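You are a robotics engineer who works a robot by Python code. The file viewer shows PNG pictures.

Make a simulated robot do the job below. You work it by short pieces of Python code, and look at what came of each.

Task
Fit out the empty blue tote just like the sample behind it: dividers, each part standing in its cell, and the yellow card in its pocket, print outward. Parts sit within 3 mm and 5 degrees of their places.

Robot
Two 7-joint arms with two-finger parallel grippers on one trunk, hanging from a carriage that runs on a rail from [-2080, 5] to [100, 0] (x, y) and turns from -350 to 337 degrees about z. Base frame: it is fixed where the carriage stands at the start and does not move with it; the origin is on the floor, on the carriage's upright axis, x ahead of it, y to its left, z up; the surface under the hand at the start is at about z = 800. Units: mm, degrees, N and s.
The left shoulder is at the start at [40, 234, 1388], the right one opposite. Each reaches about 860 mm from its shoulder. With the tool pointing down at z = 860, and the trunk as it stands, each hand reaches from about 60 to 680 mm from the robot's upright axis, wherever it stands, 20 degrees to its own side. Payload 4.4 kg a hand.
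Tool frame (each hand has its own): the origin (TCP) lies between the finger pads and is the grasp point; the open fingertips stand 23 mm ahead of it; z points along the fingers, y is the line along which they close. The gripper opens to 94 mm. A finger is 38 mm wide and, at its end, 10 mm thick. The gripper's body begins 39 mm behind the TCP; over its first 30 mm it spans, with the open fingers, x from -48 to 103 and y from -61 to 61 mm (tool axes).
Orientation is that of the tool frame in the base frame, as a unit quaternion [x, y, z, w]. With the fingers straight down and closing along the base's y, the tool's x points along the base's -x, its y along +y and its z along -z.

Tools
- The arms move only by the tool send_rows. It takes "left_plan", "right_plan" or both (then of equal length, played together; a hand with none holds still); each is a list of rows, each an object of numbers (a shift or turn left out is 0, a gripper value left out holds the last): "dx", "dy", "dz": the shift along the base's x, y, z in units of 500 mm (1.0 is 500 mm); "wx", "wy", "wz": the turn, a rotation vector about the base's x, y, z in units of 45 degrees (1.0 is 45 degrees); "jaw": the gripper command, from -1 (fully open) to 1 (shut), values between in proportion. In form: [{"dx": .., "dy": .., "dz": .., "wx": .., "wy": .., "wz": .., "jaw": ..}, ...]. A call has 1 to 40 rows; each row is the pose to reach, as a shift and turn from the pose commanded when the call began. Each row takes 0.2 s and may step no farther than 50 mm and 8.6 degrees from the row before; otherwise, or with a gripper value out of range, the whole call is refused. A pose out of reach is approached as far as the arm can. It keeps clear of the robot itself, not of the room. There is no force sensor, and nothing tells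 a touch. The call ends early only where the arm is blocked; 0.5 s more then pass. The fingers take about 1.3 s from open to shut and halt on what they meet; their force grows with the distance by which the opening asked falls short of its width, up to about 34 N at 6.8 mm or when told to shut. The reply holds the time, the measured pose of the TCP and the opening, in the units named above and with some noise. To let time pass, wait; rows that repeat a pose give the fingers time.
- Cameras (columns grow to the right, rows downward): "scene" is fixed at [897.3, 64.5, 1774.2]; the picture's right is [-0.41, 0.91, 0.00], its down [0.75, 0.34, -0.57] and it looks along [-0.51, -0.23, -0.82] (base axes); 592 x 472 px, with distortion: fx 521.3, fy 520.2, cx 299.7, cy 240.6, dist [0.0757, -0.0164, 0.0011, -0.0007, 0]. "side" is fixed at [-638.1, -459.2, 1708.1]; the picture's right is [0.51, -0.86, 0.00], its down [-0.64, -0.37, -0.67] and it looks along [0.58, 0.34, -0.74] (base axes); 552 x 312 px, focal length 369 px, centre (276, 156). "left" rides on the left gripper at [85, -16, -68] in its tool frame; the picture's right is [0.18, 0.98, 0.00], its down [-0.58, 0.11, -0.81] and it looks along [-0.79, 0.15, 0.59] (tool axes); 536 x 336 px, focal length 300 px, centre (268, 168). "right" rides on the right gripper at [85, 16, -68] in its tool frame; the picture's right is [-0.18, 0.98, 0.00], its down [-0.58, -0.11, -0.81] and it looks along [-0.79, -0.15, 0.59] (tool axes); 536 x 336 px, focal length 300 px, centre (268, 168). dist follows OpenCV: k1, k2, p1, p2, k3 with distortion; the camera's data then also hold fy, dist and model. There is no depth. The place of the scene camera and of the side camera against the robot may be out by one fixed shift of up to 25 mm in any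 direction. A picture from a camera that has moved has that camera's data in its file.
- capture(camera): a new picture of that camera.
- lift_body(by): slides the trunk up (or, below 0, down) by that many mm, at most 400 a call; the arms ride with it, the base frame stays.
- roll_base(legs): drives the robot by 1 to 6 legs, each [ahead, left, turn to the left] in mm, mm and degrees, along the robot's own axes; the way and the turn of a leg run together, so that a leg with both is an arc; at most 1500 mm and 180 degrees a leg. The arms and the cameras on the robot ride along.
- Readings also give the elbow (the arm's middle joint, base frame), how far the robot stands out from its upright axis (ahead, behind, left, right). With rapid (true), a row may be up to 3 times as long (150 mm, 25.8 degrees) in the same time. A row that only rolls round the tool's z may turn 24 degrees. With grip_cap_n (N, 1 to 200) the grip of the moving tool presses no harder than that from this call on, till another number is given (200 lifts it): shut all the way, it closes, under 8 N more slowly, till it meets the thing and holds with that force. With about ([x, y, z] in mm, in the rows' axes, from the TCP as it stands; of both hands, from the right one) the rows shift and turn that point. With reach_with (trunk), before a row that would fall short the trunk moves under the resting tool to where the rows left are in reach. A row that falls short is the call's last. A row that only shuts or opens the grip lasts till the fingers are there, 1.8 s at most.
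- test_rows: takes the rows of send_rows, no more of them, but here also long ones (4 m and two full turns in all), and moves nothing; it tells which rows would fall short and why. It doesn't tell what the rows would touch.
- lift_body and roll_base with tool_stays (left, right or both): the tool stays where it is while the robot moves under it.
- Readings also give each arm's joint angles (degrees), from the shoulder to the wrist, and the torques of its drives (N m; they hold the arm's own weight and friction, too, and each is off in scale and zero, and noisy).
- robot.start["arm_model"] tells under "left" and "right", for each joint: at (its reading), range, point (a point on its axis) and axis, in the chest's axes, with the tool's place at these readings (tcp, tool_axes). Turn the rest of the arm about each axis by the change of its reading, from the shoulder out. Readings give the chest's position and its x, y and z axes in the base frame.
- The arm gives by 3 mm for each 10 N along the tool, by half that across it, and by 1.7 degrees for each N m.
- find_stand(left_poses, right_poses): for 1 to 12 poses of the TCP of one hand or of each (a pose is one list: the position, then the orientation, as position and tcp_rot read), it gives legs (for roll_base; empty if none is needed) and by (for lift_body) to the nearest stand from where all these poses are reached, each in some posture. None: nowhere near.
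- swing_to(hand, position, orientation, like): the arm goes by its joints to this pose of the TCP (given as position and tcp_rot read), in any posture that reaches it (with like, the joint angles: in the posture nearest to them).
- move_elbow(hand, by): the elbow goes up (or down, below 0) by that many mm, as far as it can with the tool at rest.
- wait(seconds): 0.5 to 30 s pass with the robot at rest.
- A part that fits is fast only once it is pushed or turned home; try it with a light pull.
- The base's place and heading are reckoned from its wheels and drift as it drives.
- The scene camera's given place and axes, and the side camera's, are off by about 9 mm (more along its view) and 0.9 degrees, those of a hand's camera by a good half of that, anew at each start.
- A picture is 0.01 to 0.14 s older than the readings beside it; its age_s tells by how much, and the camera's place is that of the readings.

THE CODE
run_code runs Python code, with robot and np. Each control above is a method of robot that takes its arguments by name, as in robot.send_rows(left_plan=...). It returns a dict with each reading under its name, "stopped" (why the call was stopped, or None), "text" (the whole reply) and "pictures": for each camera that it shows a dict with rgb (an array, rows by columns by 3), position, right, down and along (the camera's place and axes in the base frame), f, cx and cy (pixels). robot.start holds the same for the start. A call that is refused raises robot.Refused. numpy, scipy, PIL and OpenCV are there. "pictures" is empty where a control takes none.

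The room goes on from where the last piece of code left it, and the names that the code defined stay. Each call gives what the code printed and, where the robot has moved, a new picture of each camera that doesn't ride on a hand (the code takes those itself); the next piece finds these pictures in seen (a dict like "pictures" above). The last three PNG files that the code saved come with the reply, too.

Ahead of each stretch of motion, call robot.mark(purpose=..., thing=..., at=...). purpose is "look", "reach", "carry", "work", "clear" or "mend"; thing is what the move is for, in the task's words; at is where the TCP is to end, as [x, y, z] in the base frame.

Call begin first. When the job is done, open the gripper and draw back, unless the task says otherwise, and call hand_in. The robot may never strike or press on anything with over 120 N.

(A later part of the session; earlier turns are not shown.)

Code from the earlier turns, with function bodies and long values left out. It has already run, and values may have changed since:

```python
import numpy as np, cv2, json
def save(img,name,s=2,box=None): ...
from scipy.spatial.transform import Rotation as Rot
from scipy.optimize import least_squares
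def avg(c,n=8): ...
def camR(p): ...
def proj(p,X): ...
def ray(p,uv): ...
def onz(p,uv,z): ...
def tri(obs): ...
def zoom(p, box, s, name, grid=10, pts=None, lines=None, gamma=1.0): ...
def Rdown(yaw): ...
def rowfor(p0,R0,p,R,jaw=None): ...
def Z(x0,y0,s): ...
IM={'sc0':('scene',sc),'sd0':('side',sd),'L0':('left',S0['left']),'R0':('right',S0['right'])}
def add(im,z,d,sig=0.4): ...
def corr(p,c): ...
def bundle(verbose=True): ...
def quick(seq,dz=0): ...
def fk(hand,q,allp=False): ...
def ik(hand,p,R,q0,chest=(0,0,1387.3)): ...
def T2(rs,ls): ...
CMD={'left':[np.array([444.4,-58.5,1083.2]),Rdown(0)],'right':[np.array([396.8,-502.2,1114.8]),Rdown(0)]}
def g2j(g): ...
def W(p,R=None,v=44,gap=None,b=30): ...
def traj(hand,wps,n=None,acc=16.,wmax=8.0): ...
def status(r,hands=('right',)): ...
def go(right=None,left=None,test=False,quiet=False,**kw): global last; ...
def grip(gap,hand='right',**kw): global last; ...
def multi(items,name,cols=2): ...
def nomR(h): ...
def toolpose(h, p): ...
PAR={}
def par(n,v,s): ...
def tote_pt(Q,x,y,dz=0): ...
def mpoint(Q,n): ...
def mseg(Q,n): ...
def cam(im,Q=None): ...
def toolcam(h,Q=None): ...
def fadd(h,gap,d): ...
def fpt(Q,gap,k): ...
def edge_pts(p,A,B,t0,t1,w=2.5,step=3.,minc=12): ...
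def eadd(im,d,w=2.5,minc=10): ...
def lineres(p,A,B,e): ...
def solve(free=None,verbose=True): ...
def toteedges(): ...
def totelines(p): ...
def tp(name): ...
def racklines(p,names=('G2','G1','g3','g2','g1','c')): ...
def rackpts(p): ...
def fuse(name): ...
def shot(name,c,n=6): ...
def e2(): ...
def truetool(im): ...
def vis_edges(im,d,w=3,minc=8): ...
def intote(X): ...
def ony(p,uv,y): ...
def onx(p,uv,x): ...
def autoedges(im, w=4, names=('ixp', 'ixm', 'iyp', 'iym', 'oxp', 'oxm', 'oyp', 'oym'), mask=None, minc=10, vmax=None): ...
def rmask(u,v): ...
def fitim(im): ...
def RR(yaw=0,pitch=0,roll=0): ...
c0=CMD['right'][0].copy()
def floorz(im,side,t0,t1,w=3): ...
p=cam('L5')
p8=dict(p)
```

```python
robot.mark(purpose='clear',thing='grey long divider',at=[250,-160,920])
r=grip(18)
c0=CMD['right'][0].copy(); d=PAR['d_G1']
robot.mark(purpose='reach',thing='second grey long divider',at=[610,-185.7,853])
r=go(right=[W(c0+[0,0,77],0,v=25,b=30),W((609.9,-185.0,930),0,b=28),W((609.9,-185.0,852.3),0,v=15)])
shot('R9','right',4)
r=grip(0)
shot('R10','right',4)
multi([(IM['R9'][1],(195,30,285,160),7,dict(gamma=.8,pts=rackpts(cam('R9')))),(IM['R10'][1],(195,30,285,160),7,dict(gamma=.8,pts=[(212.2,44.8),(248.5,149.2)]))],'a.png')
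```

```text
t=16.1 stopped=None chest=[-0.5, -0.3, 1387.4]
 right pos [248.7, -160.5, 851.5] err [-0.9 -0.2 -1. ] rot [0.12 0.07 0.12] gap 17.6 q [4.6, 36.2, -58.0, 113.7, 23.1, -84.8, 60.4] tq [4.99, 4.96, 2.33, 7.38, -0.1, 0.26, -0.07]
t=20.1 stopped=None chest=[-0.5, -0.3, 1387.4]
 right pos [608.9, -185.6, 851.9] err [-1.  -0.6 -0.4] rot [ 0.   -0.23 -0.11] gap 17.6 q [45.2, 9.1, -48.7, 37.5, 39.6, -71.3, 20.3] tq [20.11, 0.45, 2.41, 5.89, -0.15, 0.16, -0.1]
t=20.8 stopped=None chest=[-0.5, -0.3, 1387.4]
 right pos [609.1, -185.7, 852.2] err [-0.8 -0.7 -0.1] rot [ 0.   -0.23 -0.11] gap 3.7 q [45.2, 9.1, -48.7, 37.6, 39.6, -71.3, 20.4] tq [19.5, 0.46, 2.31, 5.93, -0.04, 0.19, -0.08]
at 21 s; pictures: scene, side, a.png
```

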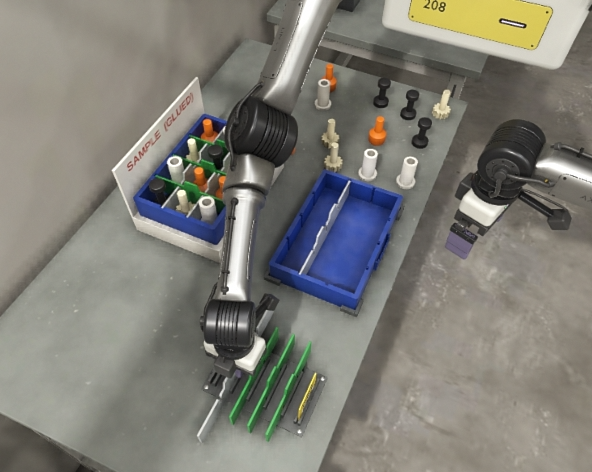

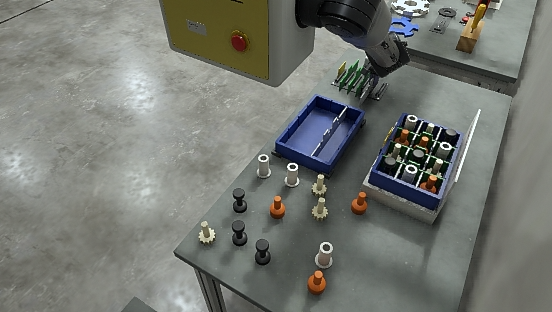

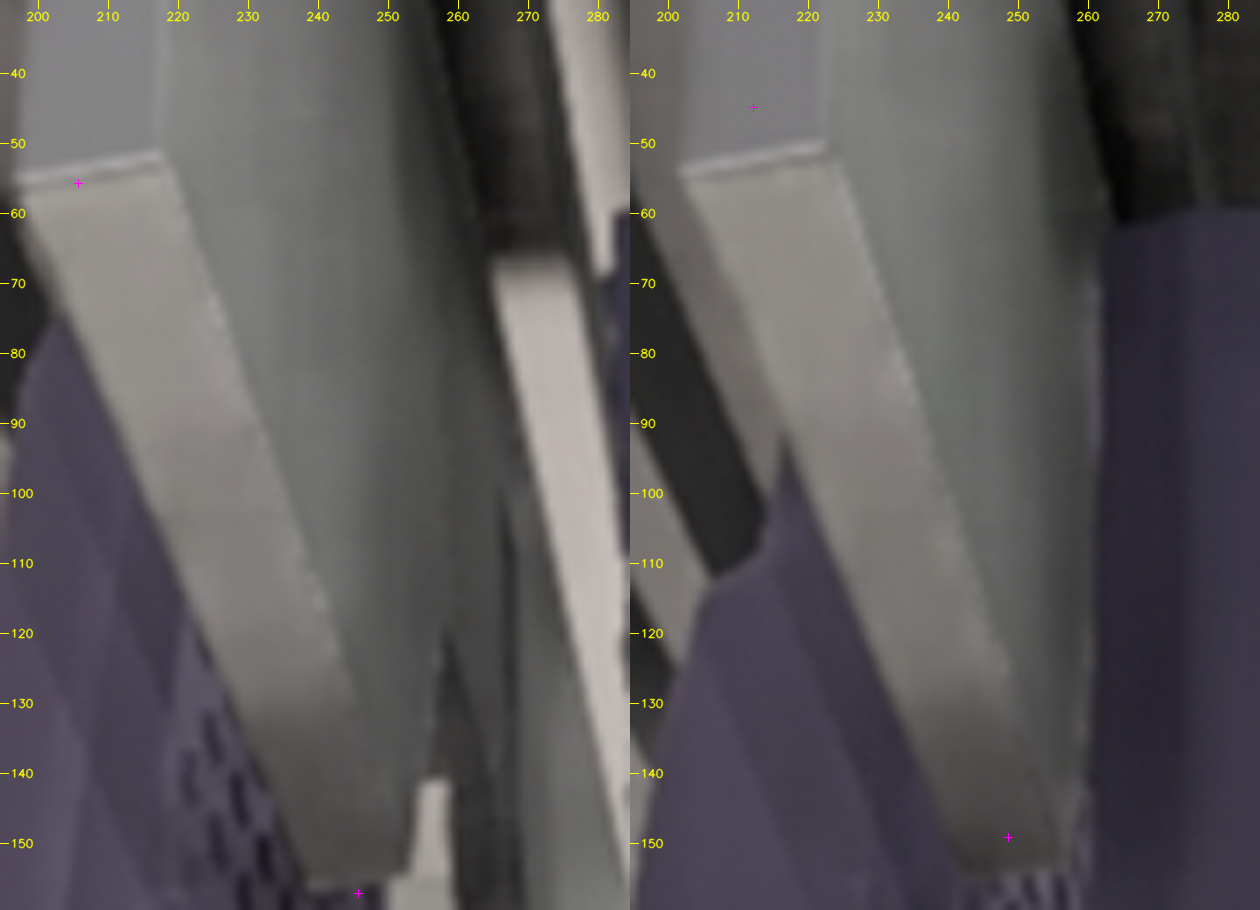

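```python
def inhand(uvs,xs,pitch=0.,ztab=18.):
    tc=toolcam('right')
    def f(x):
        Rp=Rot.from_rotvec([0,np.radians(pitch),0]).as_matrix()
        return (proj(tc,[x+Rp@np.array([a,0,-ztab]) for a in xs])-np.array(uvs)).ravel()
    s=least_squares(f,np.zeros(3)); return s.x.round(2),s.fun.round(1)
print(inhand([(212.2,44.8),(248.5,149.2)],[50.2,20.0]))
print(inhand([(212.5,52.1),(249,153.6)],[50.2,20.0],0.23),inhand([(212.5,52.1),(249,153.6)],[50.2,20.0],0))
tg=tote_pt(PAR,0,30.3); c0=CMD['right'][0].copy()
robot.mark(purpose='carry',thing='second grey long divider',at=[250,-100,854])
r=go(right=[W((c0[0],c0[1],940),0,v=22,b=28),W((tg[0]-0.9,tg[1]+0.7,940),RR(-0.35,-0.2),b=20),W((tg[0]-0.9,tg[1]+0.7,908.5),RR(-0.35,-0.2),v=14)])
for n_,c in (('L11','left'),('R11','right'),('sc11','scene')): shot(n_,c)
autoedges('R11',mask=rmask); fitim('R11'); autoedges('R11',w=2,mask=rmask); fitim('R11')
zoom(IM['R11'][1],(0,0,536,240),2.6,'a.png',gamma=0.7,grid=20,lines=[l for l in totelines(cam('R11')) if np.abs(l).max()<2000])
multi([(IM['L11'][1],(130,120,200,180),10,dict(gamma=.7)),(IM['L11'][1],(290,110,360,170),10,dict(gamma=.7)),(IM['sc11'][1],(305,235,355,295),10,dict(gamma=.8))],'b.png',2)
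```

```text
(array([-0.22, -0.2 ,  1.72]), array([-0.4,  0.2,  0.6, -0.2]))
(array([-1.04, -0.32,  1.  ]), array([-0.3,  0.1,  0.4, -0.1])) (array([-1.24, -0.37,  1.02]), array([-0.2,  0.1,  0.3, -0.1]))
t=24.5 stopped=None chest=[-0.6, -0.3, 1387.8]
 right pos [249.5, -100.0, 908.7] err [ 0.3 -0.6  0.2] rot [-0.12 -0.14  0.24] gap 3.7 q [9.2, 29.6, -61.7, 120.7, 21.7, -97.6, 66.9] tq [6.01, 2.08, 2.13, 7.56, 0.05, 0.23, -0.13]
R11 [-0.3  -0.3   0.29 -0.05  0.01  0.05] {'iyp': (52, 0.06), 'iym': (59, 0.04), 'oyp': (57, -0.09), 'oym': (58, -0.04)}
R11 tool [250.08 -99.91 908.43] -cmd [ 0.87 -0.51 -0.07] rot [-0.18 -0.07  0.15]
   in tote [-0.03 30.49 52.85] rot [-0.18 -0.27 -0.08]
R11 [-0.3  -0.3   0.29 -0.05  0.01  0.06] {'iyp': (52, 0.05), 'iym': (58, 0.04), 'oyp': (56, -0.08), 'oym': (58, -0.03)}
R11 tool [250.07 -99.91 908.43] -cmd [ 0.87 -0.51 -0.07] rot [-0.18 -0.07  0.15]
   in tote [-0.03 30.49 52.85] rot [-0.18 -0.27 -0.07]
at 24 s; pictures: scene, side, a.png, b.png
```

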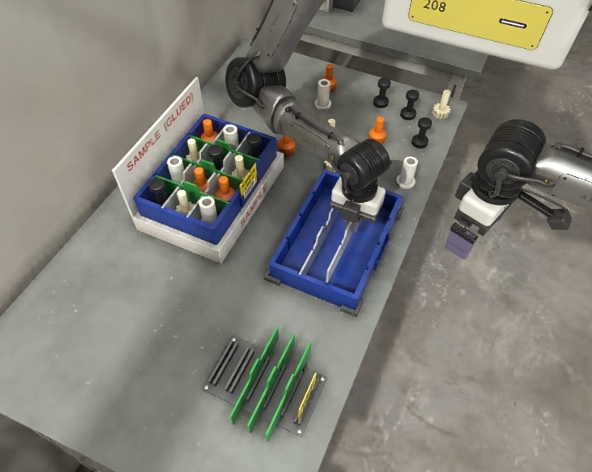

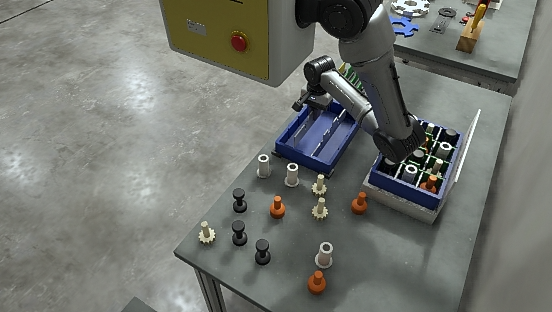

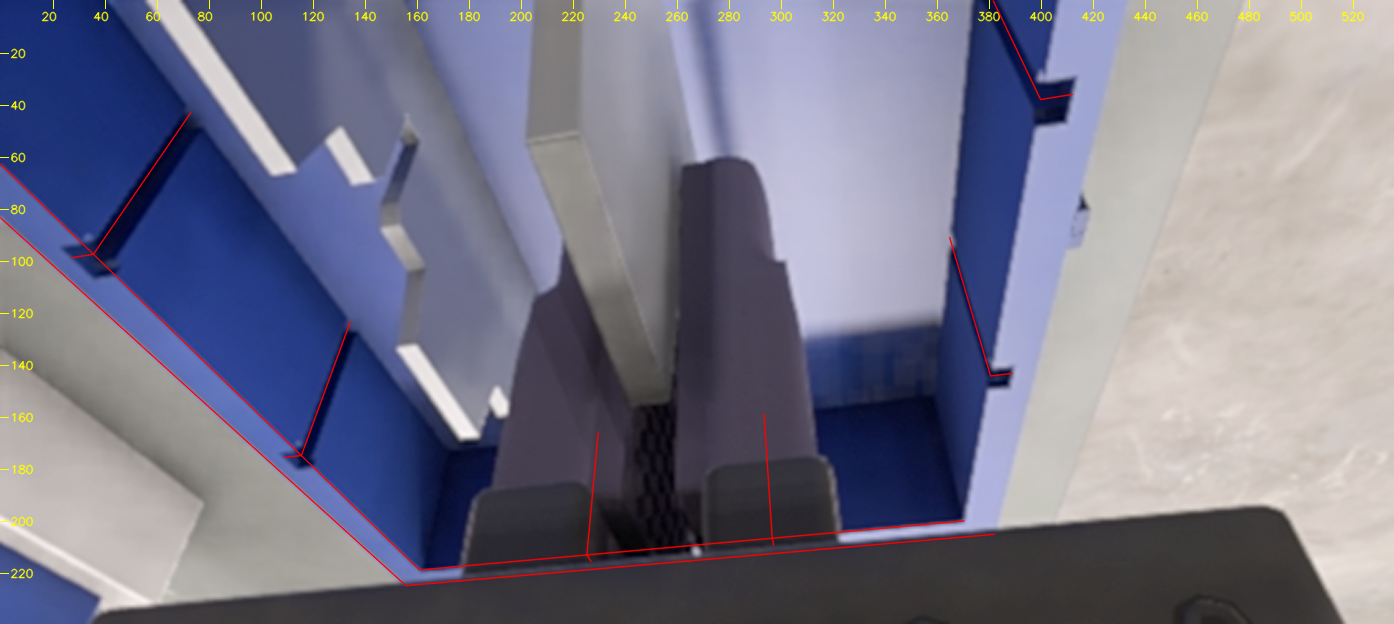

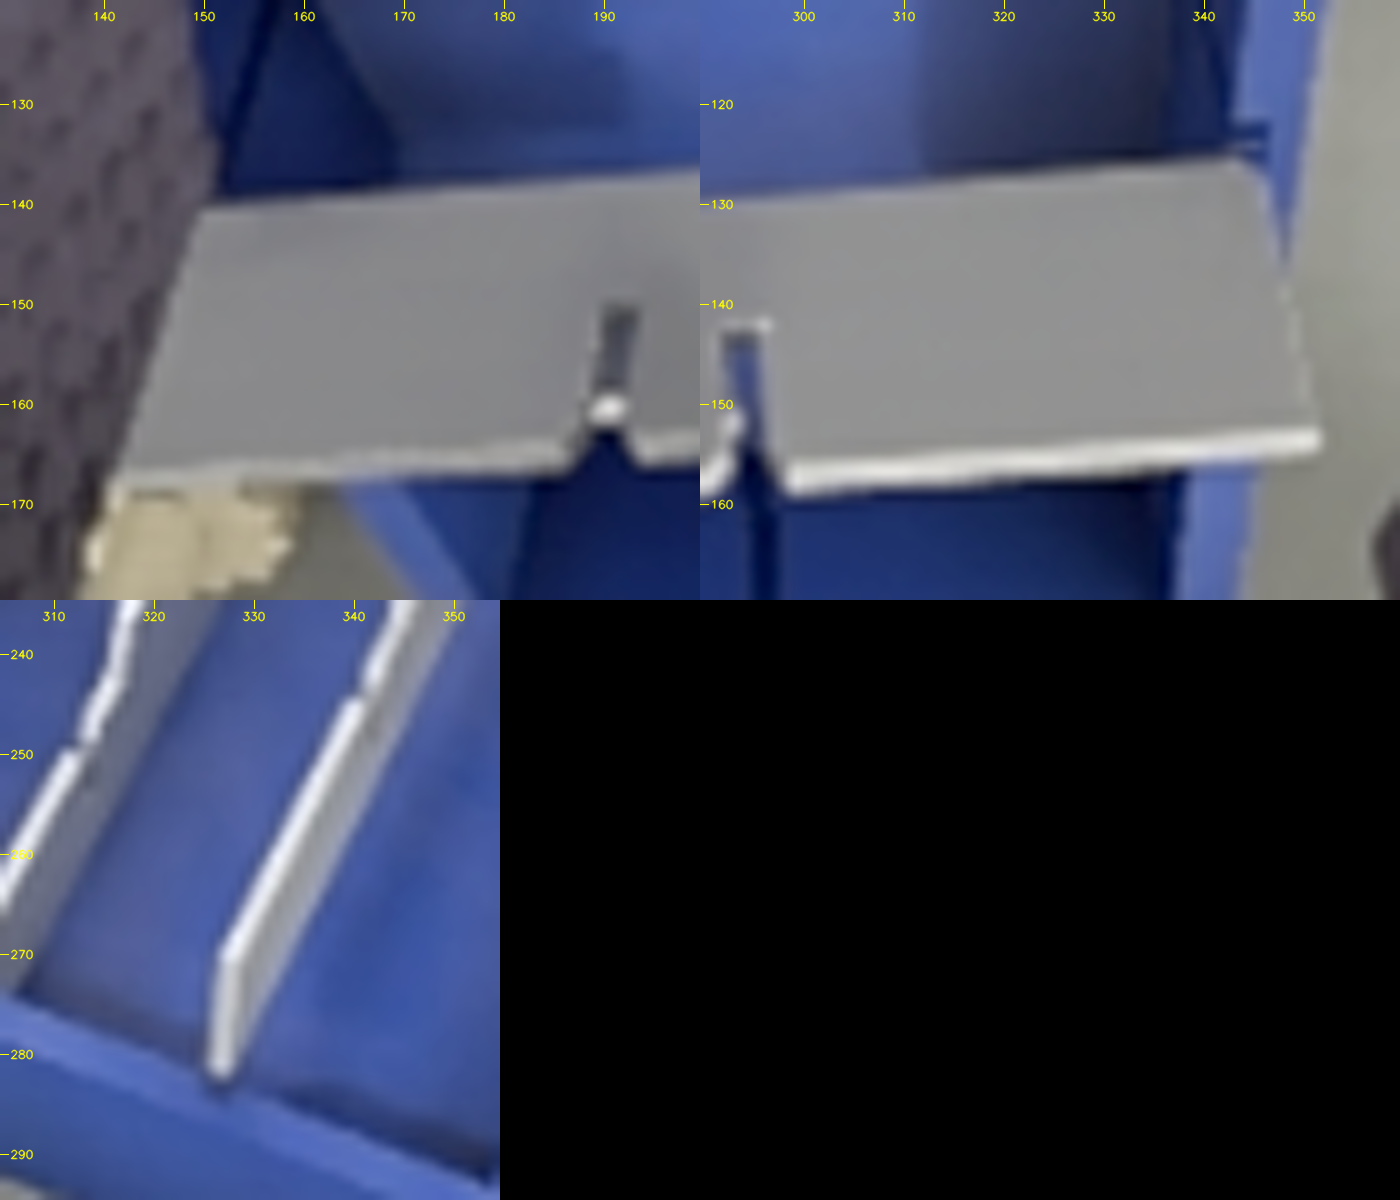

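```python
def lmask(u,v): return 150<u<356 and v<200
def lefit(im,ref='L5'):
    # the left arm stands still: align to the rim edges it sees
    autoedges(im,w=2,names=('ixp','oxp','iyp','oyp'),mask=lambda u,v:152<u<356 and v<120,minc=6); fitim(im)
lefit('L11')
print(intote(ony(cam('L11'),[(191.7,150.3),(293.7,142.7)],-98.1)).round(2),intote(ony(cam('L11'),[(351.8,153.5),(190,165.3),(295.2,157.6)],-100.1)).round(2))
print('ref L5',intote(ony(cam('L5'),[(204.6,175),(295.3,170.3)],-159.9)).round(2))
```

```text
L11 [-0.01  0.04  0.02  0.01 -0.   -0.  ] {'ixp': (7, 0.05), 'oxp': (10, -0.04), 'iyp': (54, 0.07), 'oyp': (63, -0.04)}
L11 tool [ 310.96  119.95 1084.34] -cmd [ 0.96 -0.05 -0.66] rot [ 0.05 -0.13  0.26]
   in tote [ 60.39 250.48 228.76] rot [   0.15   -0.04 -107.62]
[[-71.13  32.15  29.49]
 [ 69.78  32.45  29.35]] [[142.5   30.6   52.87]
 [-70.24  30.15  53.96]
 [ 70.52  30.45  53.19]]
ref L5 [[-70.73 -29.65  28.52]
 [ 69.49 -29.35  30.69]]
at 24 s; pictures: none, as the robot has not moved
```

```python
def errs(r,h='right'):
    return np.array(r[h+'_position'])-CMD[h][0], np.degrees((Rot.from_quat(r[h+'_tcp_rot'])*CMD[h][1].inv()).as_rotvec())
c0=CMD['right'][0].copy()
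robot.mark(purpose='work',thing='second grey long divider',at=[250,-100,853])
r=go(right=[W(c0+[0,0,-14],v=5)])
e,er=errs(r)
if e[2]<1.5 and np.abs(er[:2]).max()<0.6:
    r=go(right=[W(c0+[0,0,-56.5],v=8)])
for n_,c in (('L12','left'),('R12','right')): shot(n_,c,4)
multi([(IM['L12'][1],(140,80,360,180),6,dict(gamma=.7)),(IM['R12'][1],(0,0,536,240),2.45,dict(gamma=.7,grid=20))],'a.png',1)
```

```text
t=25.5 stopped=None chest=[-0.5, -0.3, 1387.7]
 right pos [248.7, -100.0, 894.2] err [-0.5 -0.6 -0.3] rot [-0.   -0.03  0.24] gap 3.7 q [8.6, 29.5, -62.0, 118.4, 21.1, -95.3, 66.2] tq [5.62, 2.3, 2.14, 7.35, -0.04, 0.23, -0.17]
t=27.0 stopped=None chest=[-0.5, -0.3, 1387.7]
 right pos [249.4, -99.4, 853.4] err [0.2 0.  1.4] rot [-0.   -0.14  0.35] gap 3.7 q [7.6, 28.4, -62.8, 111.2, 19.2, -88.7, 64.5] tq [5.63, 1.9, 2.21, 7.19, 0.07, 0.25, -0.1]
at 27 s; pictures: scene, side, a.png
```

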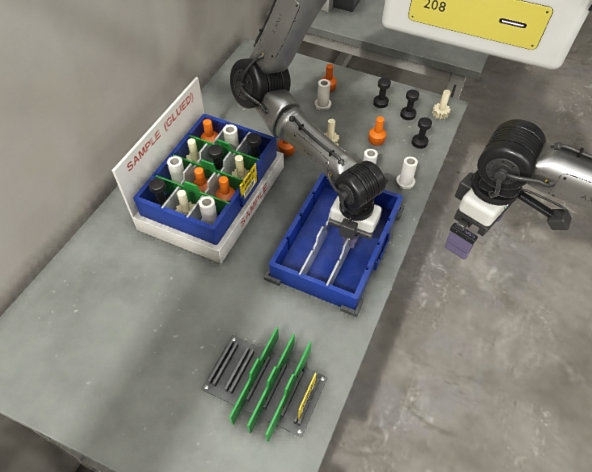

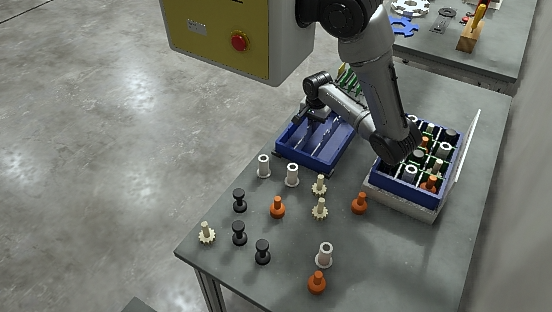

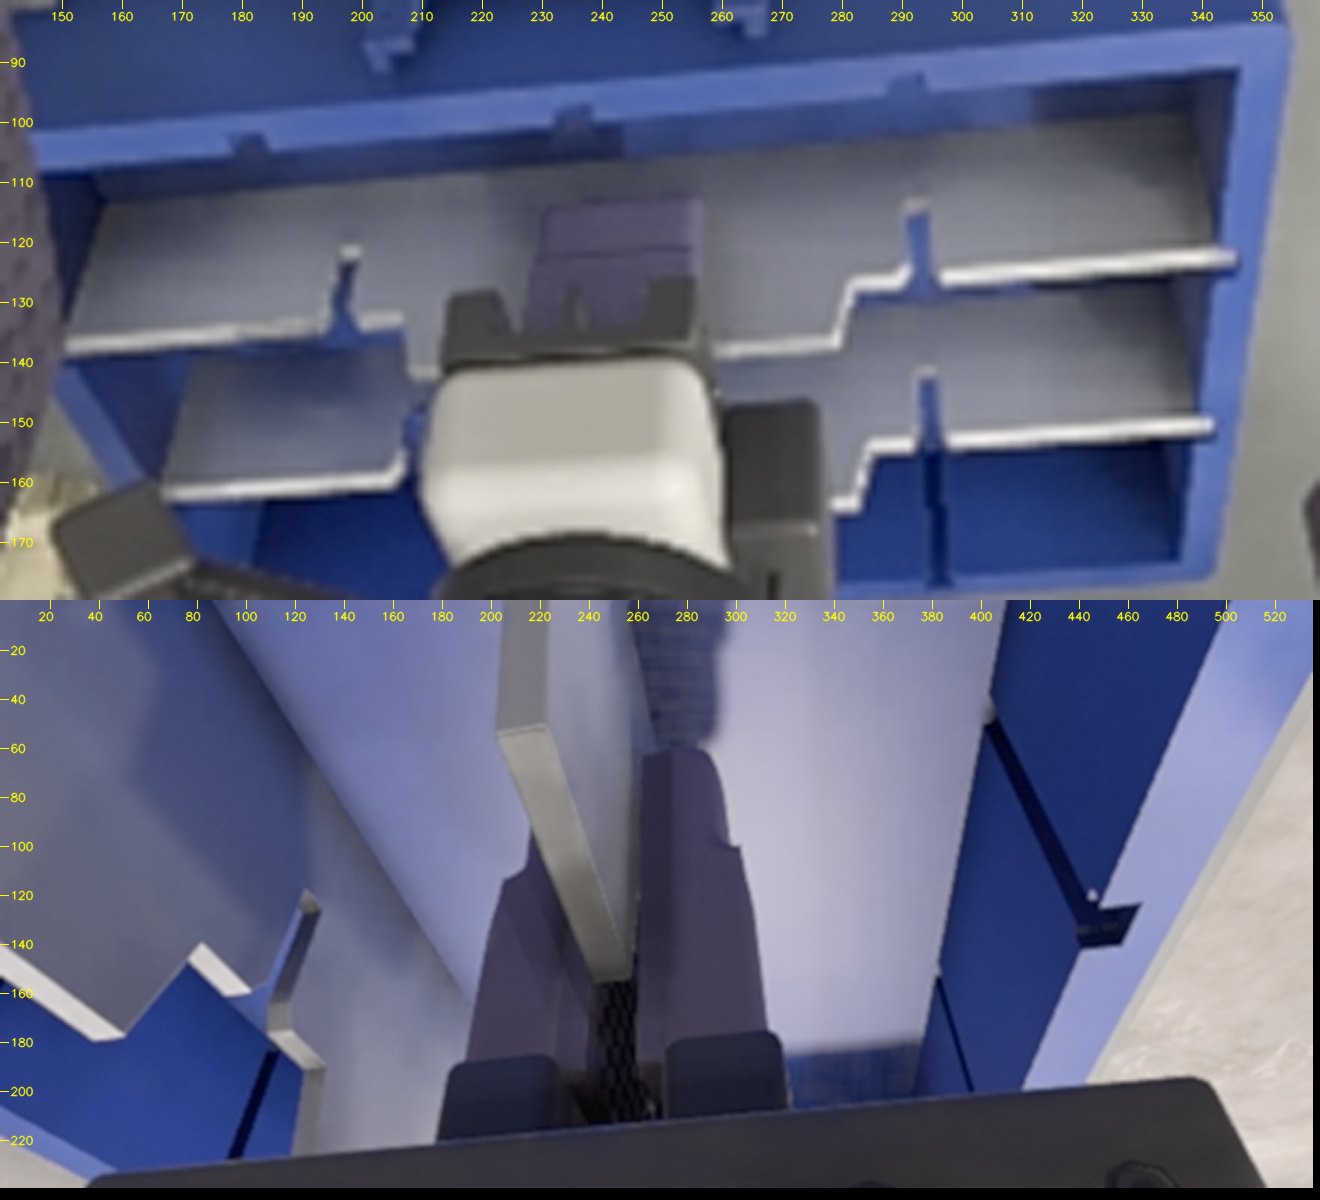

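```python
print(intote(ony(cam('L11'),[(150.5,137.5),(345.5,122.5)],-100.1)).round(1))
robot.mark(purpose='clear',thing='second grey long divider',at=[250,-100,920])
r=grip(18)
c0=CMD['right'][0].copy(); d=PAR['d_g3']; print(d)
robot.mark(purpose='reach',thing='green cross divider',at=[610,-151,857])
r=go(right=[W(c0+[0,0,77],0,v=25,b=30),W((610.4,-150.6,930),0,b=28),W((610.4,-150.6,857),0,v=15)])
shot('R13','right',4)
r=grip(0)
shot('R14','right',4)
multi([(IM['R13'][1],(195,30,325,220),5,dict(gamma=.8,pts=rackpts(cam('R13')))),(IM['R14'][1],(195,30,325,220),5,dict(gamma=.8))],'a.png')
```

```text
[[-139.7   30.    -2.9]
 [ 142.6   30.6   -2.1]]
t=27.7 stopped=None chest=[-0.5, -0.3, 1387.7]
 right pos [249.4, -99.4, 853.4] err [0.2 0.  1.4] rot [-0.   -0.14  0.35] gap 17.7 q [7.6, 28.4, -62.8, 111.2, 19.2, -88.7, 64.5] tq [6.19, 1.36, 2.26, 7.28, -0.02, 0.12, -0.11]
[ 610.18968364 -150.81979083    0.03444347]
t=31.6 stopped=None chest=[-0.6, -0.5, 1387.3]
 right pos [610.3, -151.9, 855.5] err [-0.1 -1.3 -1.5] rot [ 0.    0.11 -0.11] gap 17.7 q [46.3, 5.9, -50.1, 36.0, 39.2, -71.8, 22.8] tq [19.76, -0.41, 2.17, 5.89, -0.14, 0.06, -0.07]
t=32.3 stopped=None chest=[-0.5, -0.3, 1387.3]
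 right pos [610.3, -151.7, 855.3] err [-0.1 -1.1 -1.7] rot [ 0.    0.11 -0.11] gap 3.6 q [46.3, 5.9, -50.1, 36.0, 39.1, -71.8, 22.8] tq [20.11, -0.5, 2.35, 5.25, -0.04, 0.15, -0.14]
at 32 s; pictures: scene, side, a.png
```

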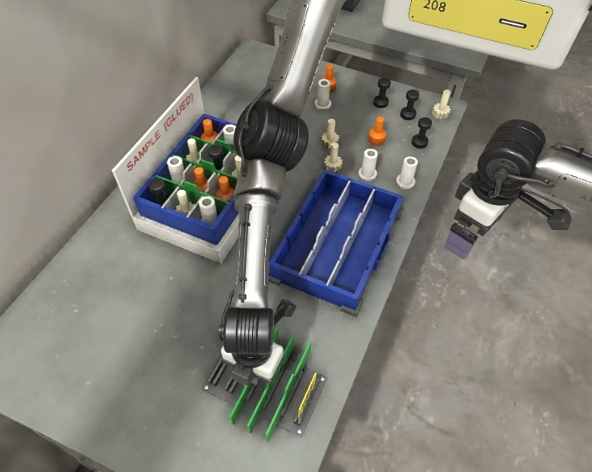

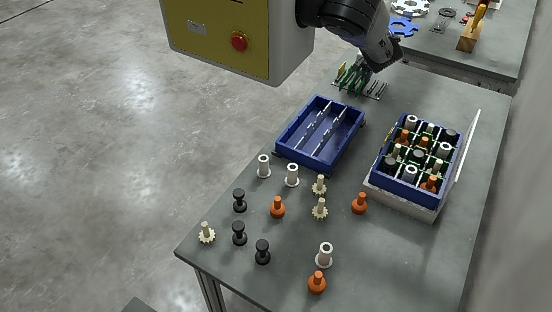

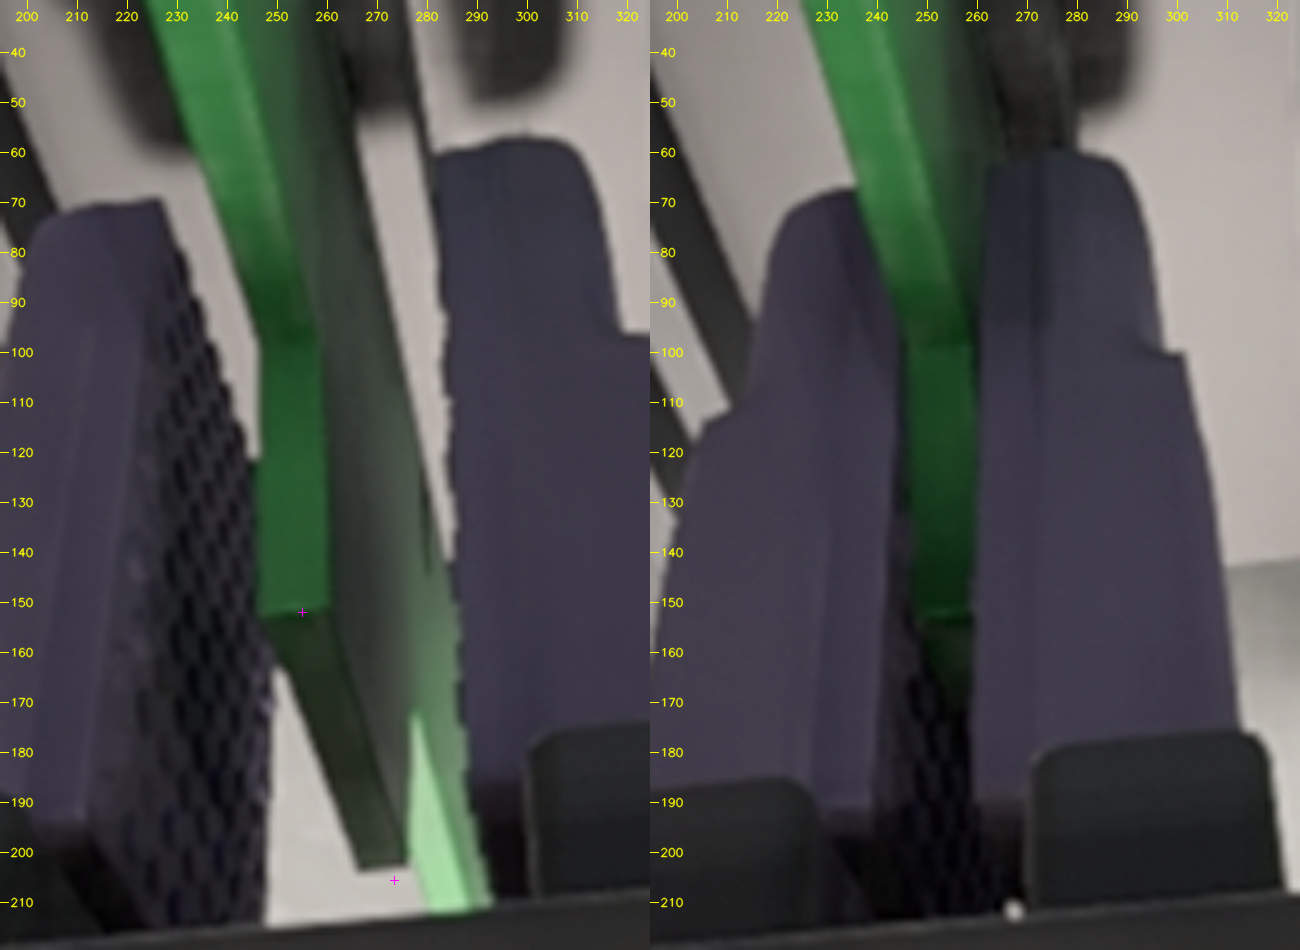

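```python
print(inhand([(253.3,151.7),(271.3,203.3)],[14.9,-14.9],-0.1), inhand([(253.3,151.7),(271.3,203.3)],[15.2,-15.2],-0.1))
print(truetool('R13')[0]-[PAR['d_g3'][0],PAR['d_g3'][1],PAR['ddim'][4]])
tg=tote_pt(PAR,-70.2,0); c0=CMD['right'][0].copy()
path=[W((c0[0],c0[1],940),0,v=22,b=28),W((tg[0]-0.3,tg[1]+0.3,940),89.8,b=12),W((tg[0]-0.3,tg[1]+0.3,912.5),89.8,v=14)]
go(right=path,test=True)
robot.mark(purpose='carry',thing='green cross divider',at=[180,-130,857])
r=go(right=path)
for n_,c in (('L15','left'),('R15','right'),('sc15','scene'),('sd15','side')): shot(n_,c)
zoom(IM['R15'][1],(0,0,536,240),2.6,'a.png',gamma=0.7,grid=20,lines=[l for l in totelines(cam('R15')) if np.abs(l).max()<2000])
multi([(IM['L15'][1],(160,85,245,215),7,dict(gamma=.7)),(IM['sc15'][1],(290,150,405,280),7,dict(gamma=.8))],'b.png',2)
```

```text
(array([-0.53, -0.34,  5.19]), array([ 0.1, -0. , -0.1,  0. ])) (array([-2.13, -0.66,  6.3 ]), array([ 0.1, -0. , -0.1,  0. ]))
R13 tool [ 610.78 -151.38  855.72] -cmd [ 0.38 -0.78 -1.28] rot [-0.08  0.13 -0.18]
[ 0.5912294  -0.56074989  3.80970639]
19 rows: every row is in reach
t=36.4 stopped=None chest=[-0.6, -0.2, 1387.4]
 right pos [180.4, -131.1, 912.5] err [ 0.9 -1.1  0. ] rot [ 0.08 -0.08 -0.04] gap 3.4 q [19.7, 40.7, -85.1, 129.6, 22.8, -90.3, -3.6] tq [5.5, 4.84, 2.24, 7.17, -0.15, 0.17, -0.16]
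at 36 s; pictures: scene, side, a.png, b.png
```

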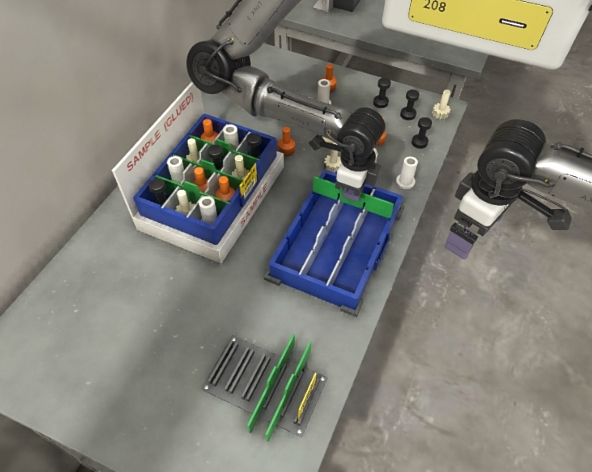

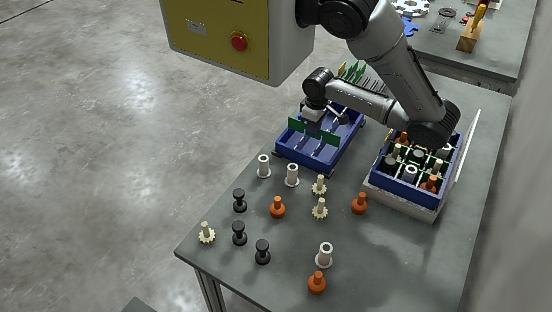

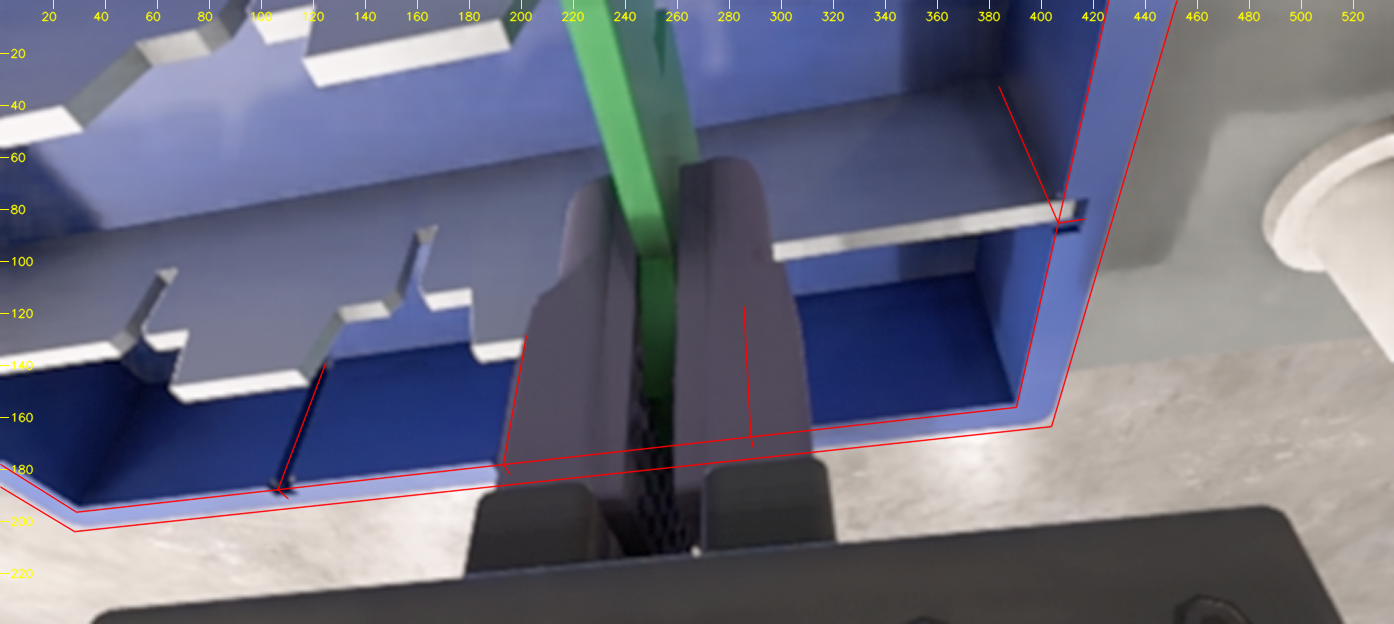

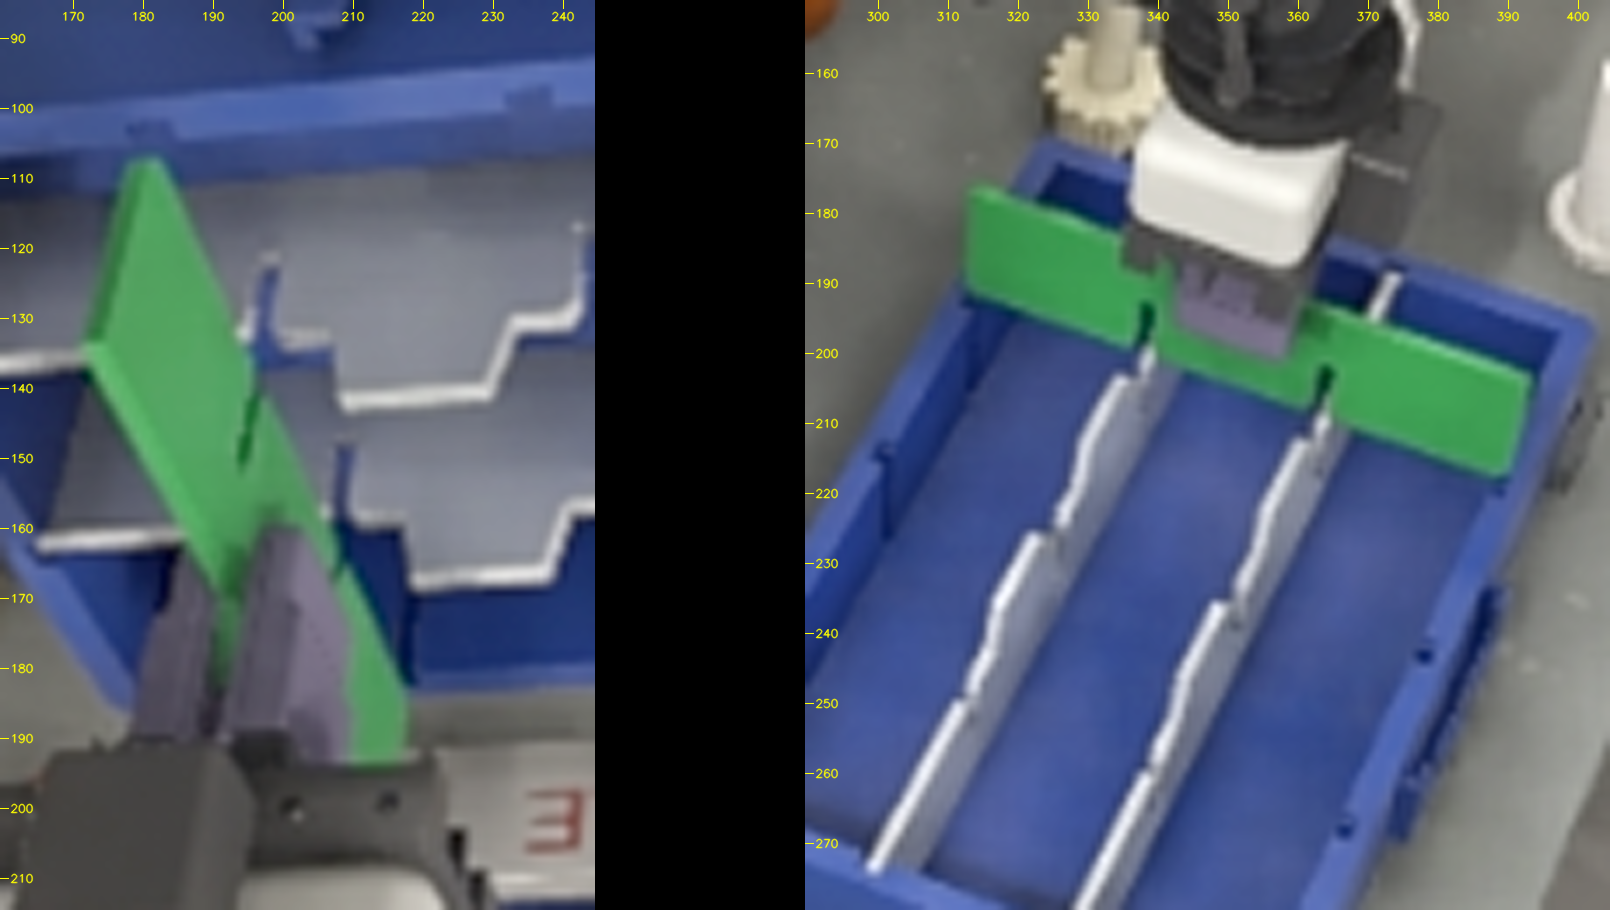

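```python
autoedges('R15',mask=rmask); fitim('R15'); autoedges('R15',w=2,mask=rmask); t15,R15m=fitim('R15')
def divfit(im,x,zt,w=1.5,show=None):
    # cross divider held at tote x; measure its two end edges and bottom edge in a side view
    p=cam(im); out={}
    for s in(-1,1):
        A,B=tote_pt(PAR,x,s*93.2,zt-42),tote_pt(PAR,x,s*93.2,zt-4); e=edge_pts(p,A,B,0,1,w,step=1.)
        out[s]=intote(onx(p,e,A[0]))[:,1] if len(e) else np.array([np.nan])
    return out
lefit('L15')
tl=[l for l in totelines(cam('R15')) if np.abs(l).max()<2000]
def gl(p,x,y=0,zt=52.,yaw=0):
    L=[]
    for dx in(-2,2):
        L.append(proj(p,[tote_pt(PAR,x+dx,y+a,zt+b) for a,b in [(-93,0),(-93,-43),(-90,-48),(90,-48),(93,-43),(93,0),(-93,0)]]))
    for s in(-1,1): L.append(proj(p,[tote_pt(PAR,x+2,y+s*30.3,zt-48),tote_pt(PAR,x+2,y+s*30.3,zt-24)]))
    return L
q=intote(t15)
multi([(IM['L15'][1],(165,95,225,165),11,dict(gamma=.7,lines=gl(cam('L15'),q[0],q[1],q[2]-4.5))),(IM['R15'][1],(385,60,445,130),11,dict(gamma=.6,lines=tl))],'a.png',2)
zoom(IM['sc15'][1],(305,165,405,230),13,'b.png',gamma=.8,lines=gl(cam('sc15'),q[0],q[1],q[2]-4.5))
```

```text
R15 [-0.13  0.68 -0.11  0.09 -0.05 -0.01] {'ixm': (42, -0.15), 'iyp': (53, 0.05), 'oxm': (51, 0.17), 'oyp': (62, -0.03)}
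R15 tool [ 179.54 -129.82  913.41] -cmd [0.   0.13 0.91] rot [ 0.17 -0.09 -0.08]
   in tote [-70.5    0.43  57.83] rot [ 0.06 -0.2  89.84]
R15 [-0.14  0.67 -0.12  0.09 -0.05 -0.01] {'ixm': (43, -0.15), 'iyp': (54, 0.05), 'oxm': (50, 0.16), 'oyp': (62, -0.02)}
R15 tool [ 179.55 -129.82  913.41] -cmd [0.01 0.13 0.91] rot [ 0.17 -0.09 -0.08]
   in tote [-70.5    0.43  57.83] rot [ 0.07 -0.2  89.84]
L15 [ 0.06  0.08  0.    0.02 -0.01 -0.  ] {'ixp': (7, 0.05), 'oxp': (10, -0.03), 'iyp': (53, 0.06), 'oyp': (63, -0.06)}
L15 tool [ 311.1   120.03 1084.17] -cmd [ 1.1   0.03 -0.83] rot [ 0.05 -0.13  0.27]
   in tote [ 60.52 250.56 228.59] rot [   0.15   -0.04 -107.61]
at 36 s; pictures: a.png, b.png
```

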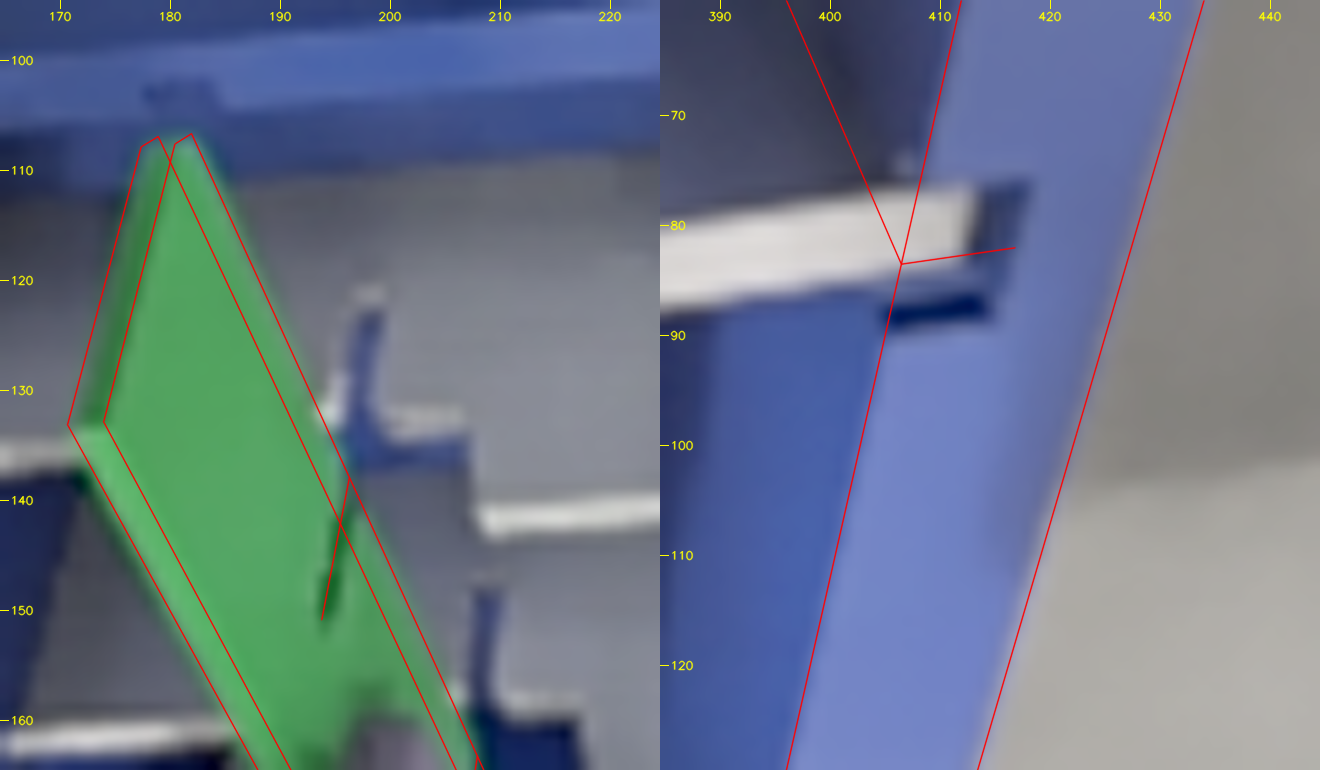

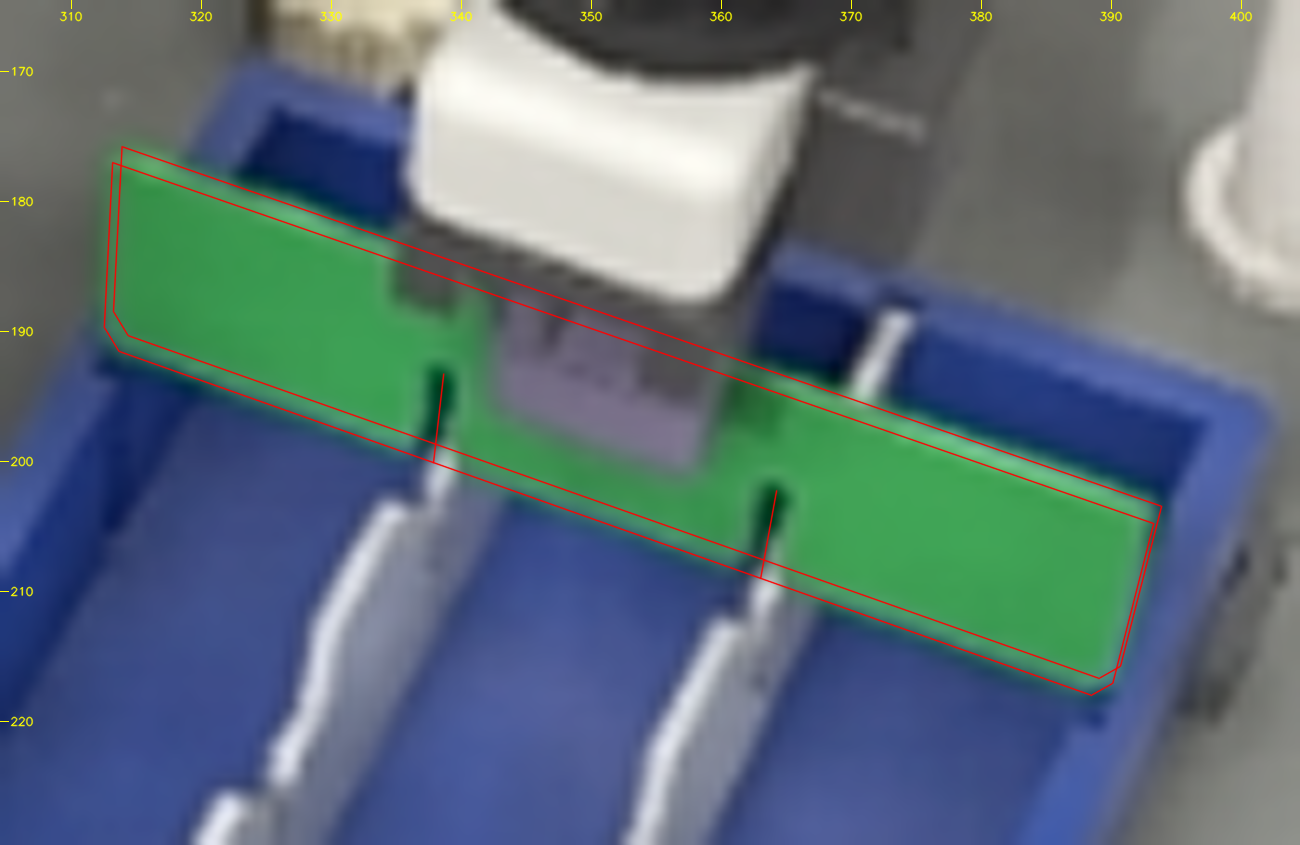

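```python
def insert(total,first=16,shift=(0,0),mid=None,R=None):
    c0=CMD['right'][0].copy()+[shift[0],shift[1],0]
    r=go(right=[W(c0+[0,0,-1.],R,v=4,b=.5),W(c0+[0,0,-first],R,v=5)] if np.hypot(*shift)>0 else [W(c0+[0,0,-first],R,v=5)]); e,er=errs(r)
    if e[2]>2.0 or np.abs(er[:2]).max()>0.7: print('held up'); return False
    r=go(right=[W(c0+[0,0,-total],R,v=7)]); return True
robot.mark(purpose='work',thing='green cross divider',at=[180,-130,856])
insert(57,shift=(0,0))
for n_,c in (('L16','left'),('R16','right'),('sc16','scene')): shot(n_,c,4)
multi([(IM['L16'][1],(160,85,245,195),7,dict(gamma=.7,lines=gl(cam('L16'),-70.3,0,-2.3))),(IM['sc16'][1],(300,160,405,270),7,dict(gamma=.8,lines=gl(cam('sc16'),-70.3,0,-2.3)))],'b.png',2)
```

```text
t=37.5 stopped=None chest=[-0.6, -0.2, 1387.4]
 right pos [179.1, -130.7, 895.8] err [-0.4 -0.7 -0.7] rot [ 0.08 -0.08 -0.04] gap 3.4 q [19.0, 40.4, -85.5, 126.7, 21.8, -87.6, -4.3] tq [5.6, 3.87, 2.16, 7.46, -0.12, 0.04, -0.11]
t=39.0 stopped=None chest=[-0.5, -0.2, 1387.1]
 right pos [179.6, -129.6, 857.5] err [0.1 0.4 2. ] rot [-0.08 -0.08 -0.12] gap 3.4 q [18.4, 39.2, -87.2, 119.7, 20.3, -81.9, -5.0] tq [5.54, 4.57, 1.98, 6.53, -0.1, 0.19, -0.14]
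at 39 s; pictures: scene, side, b.png
```

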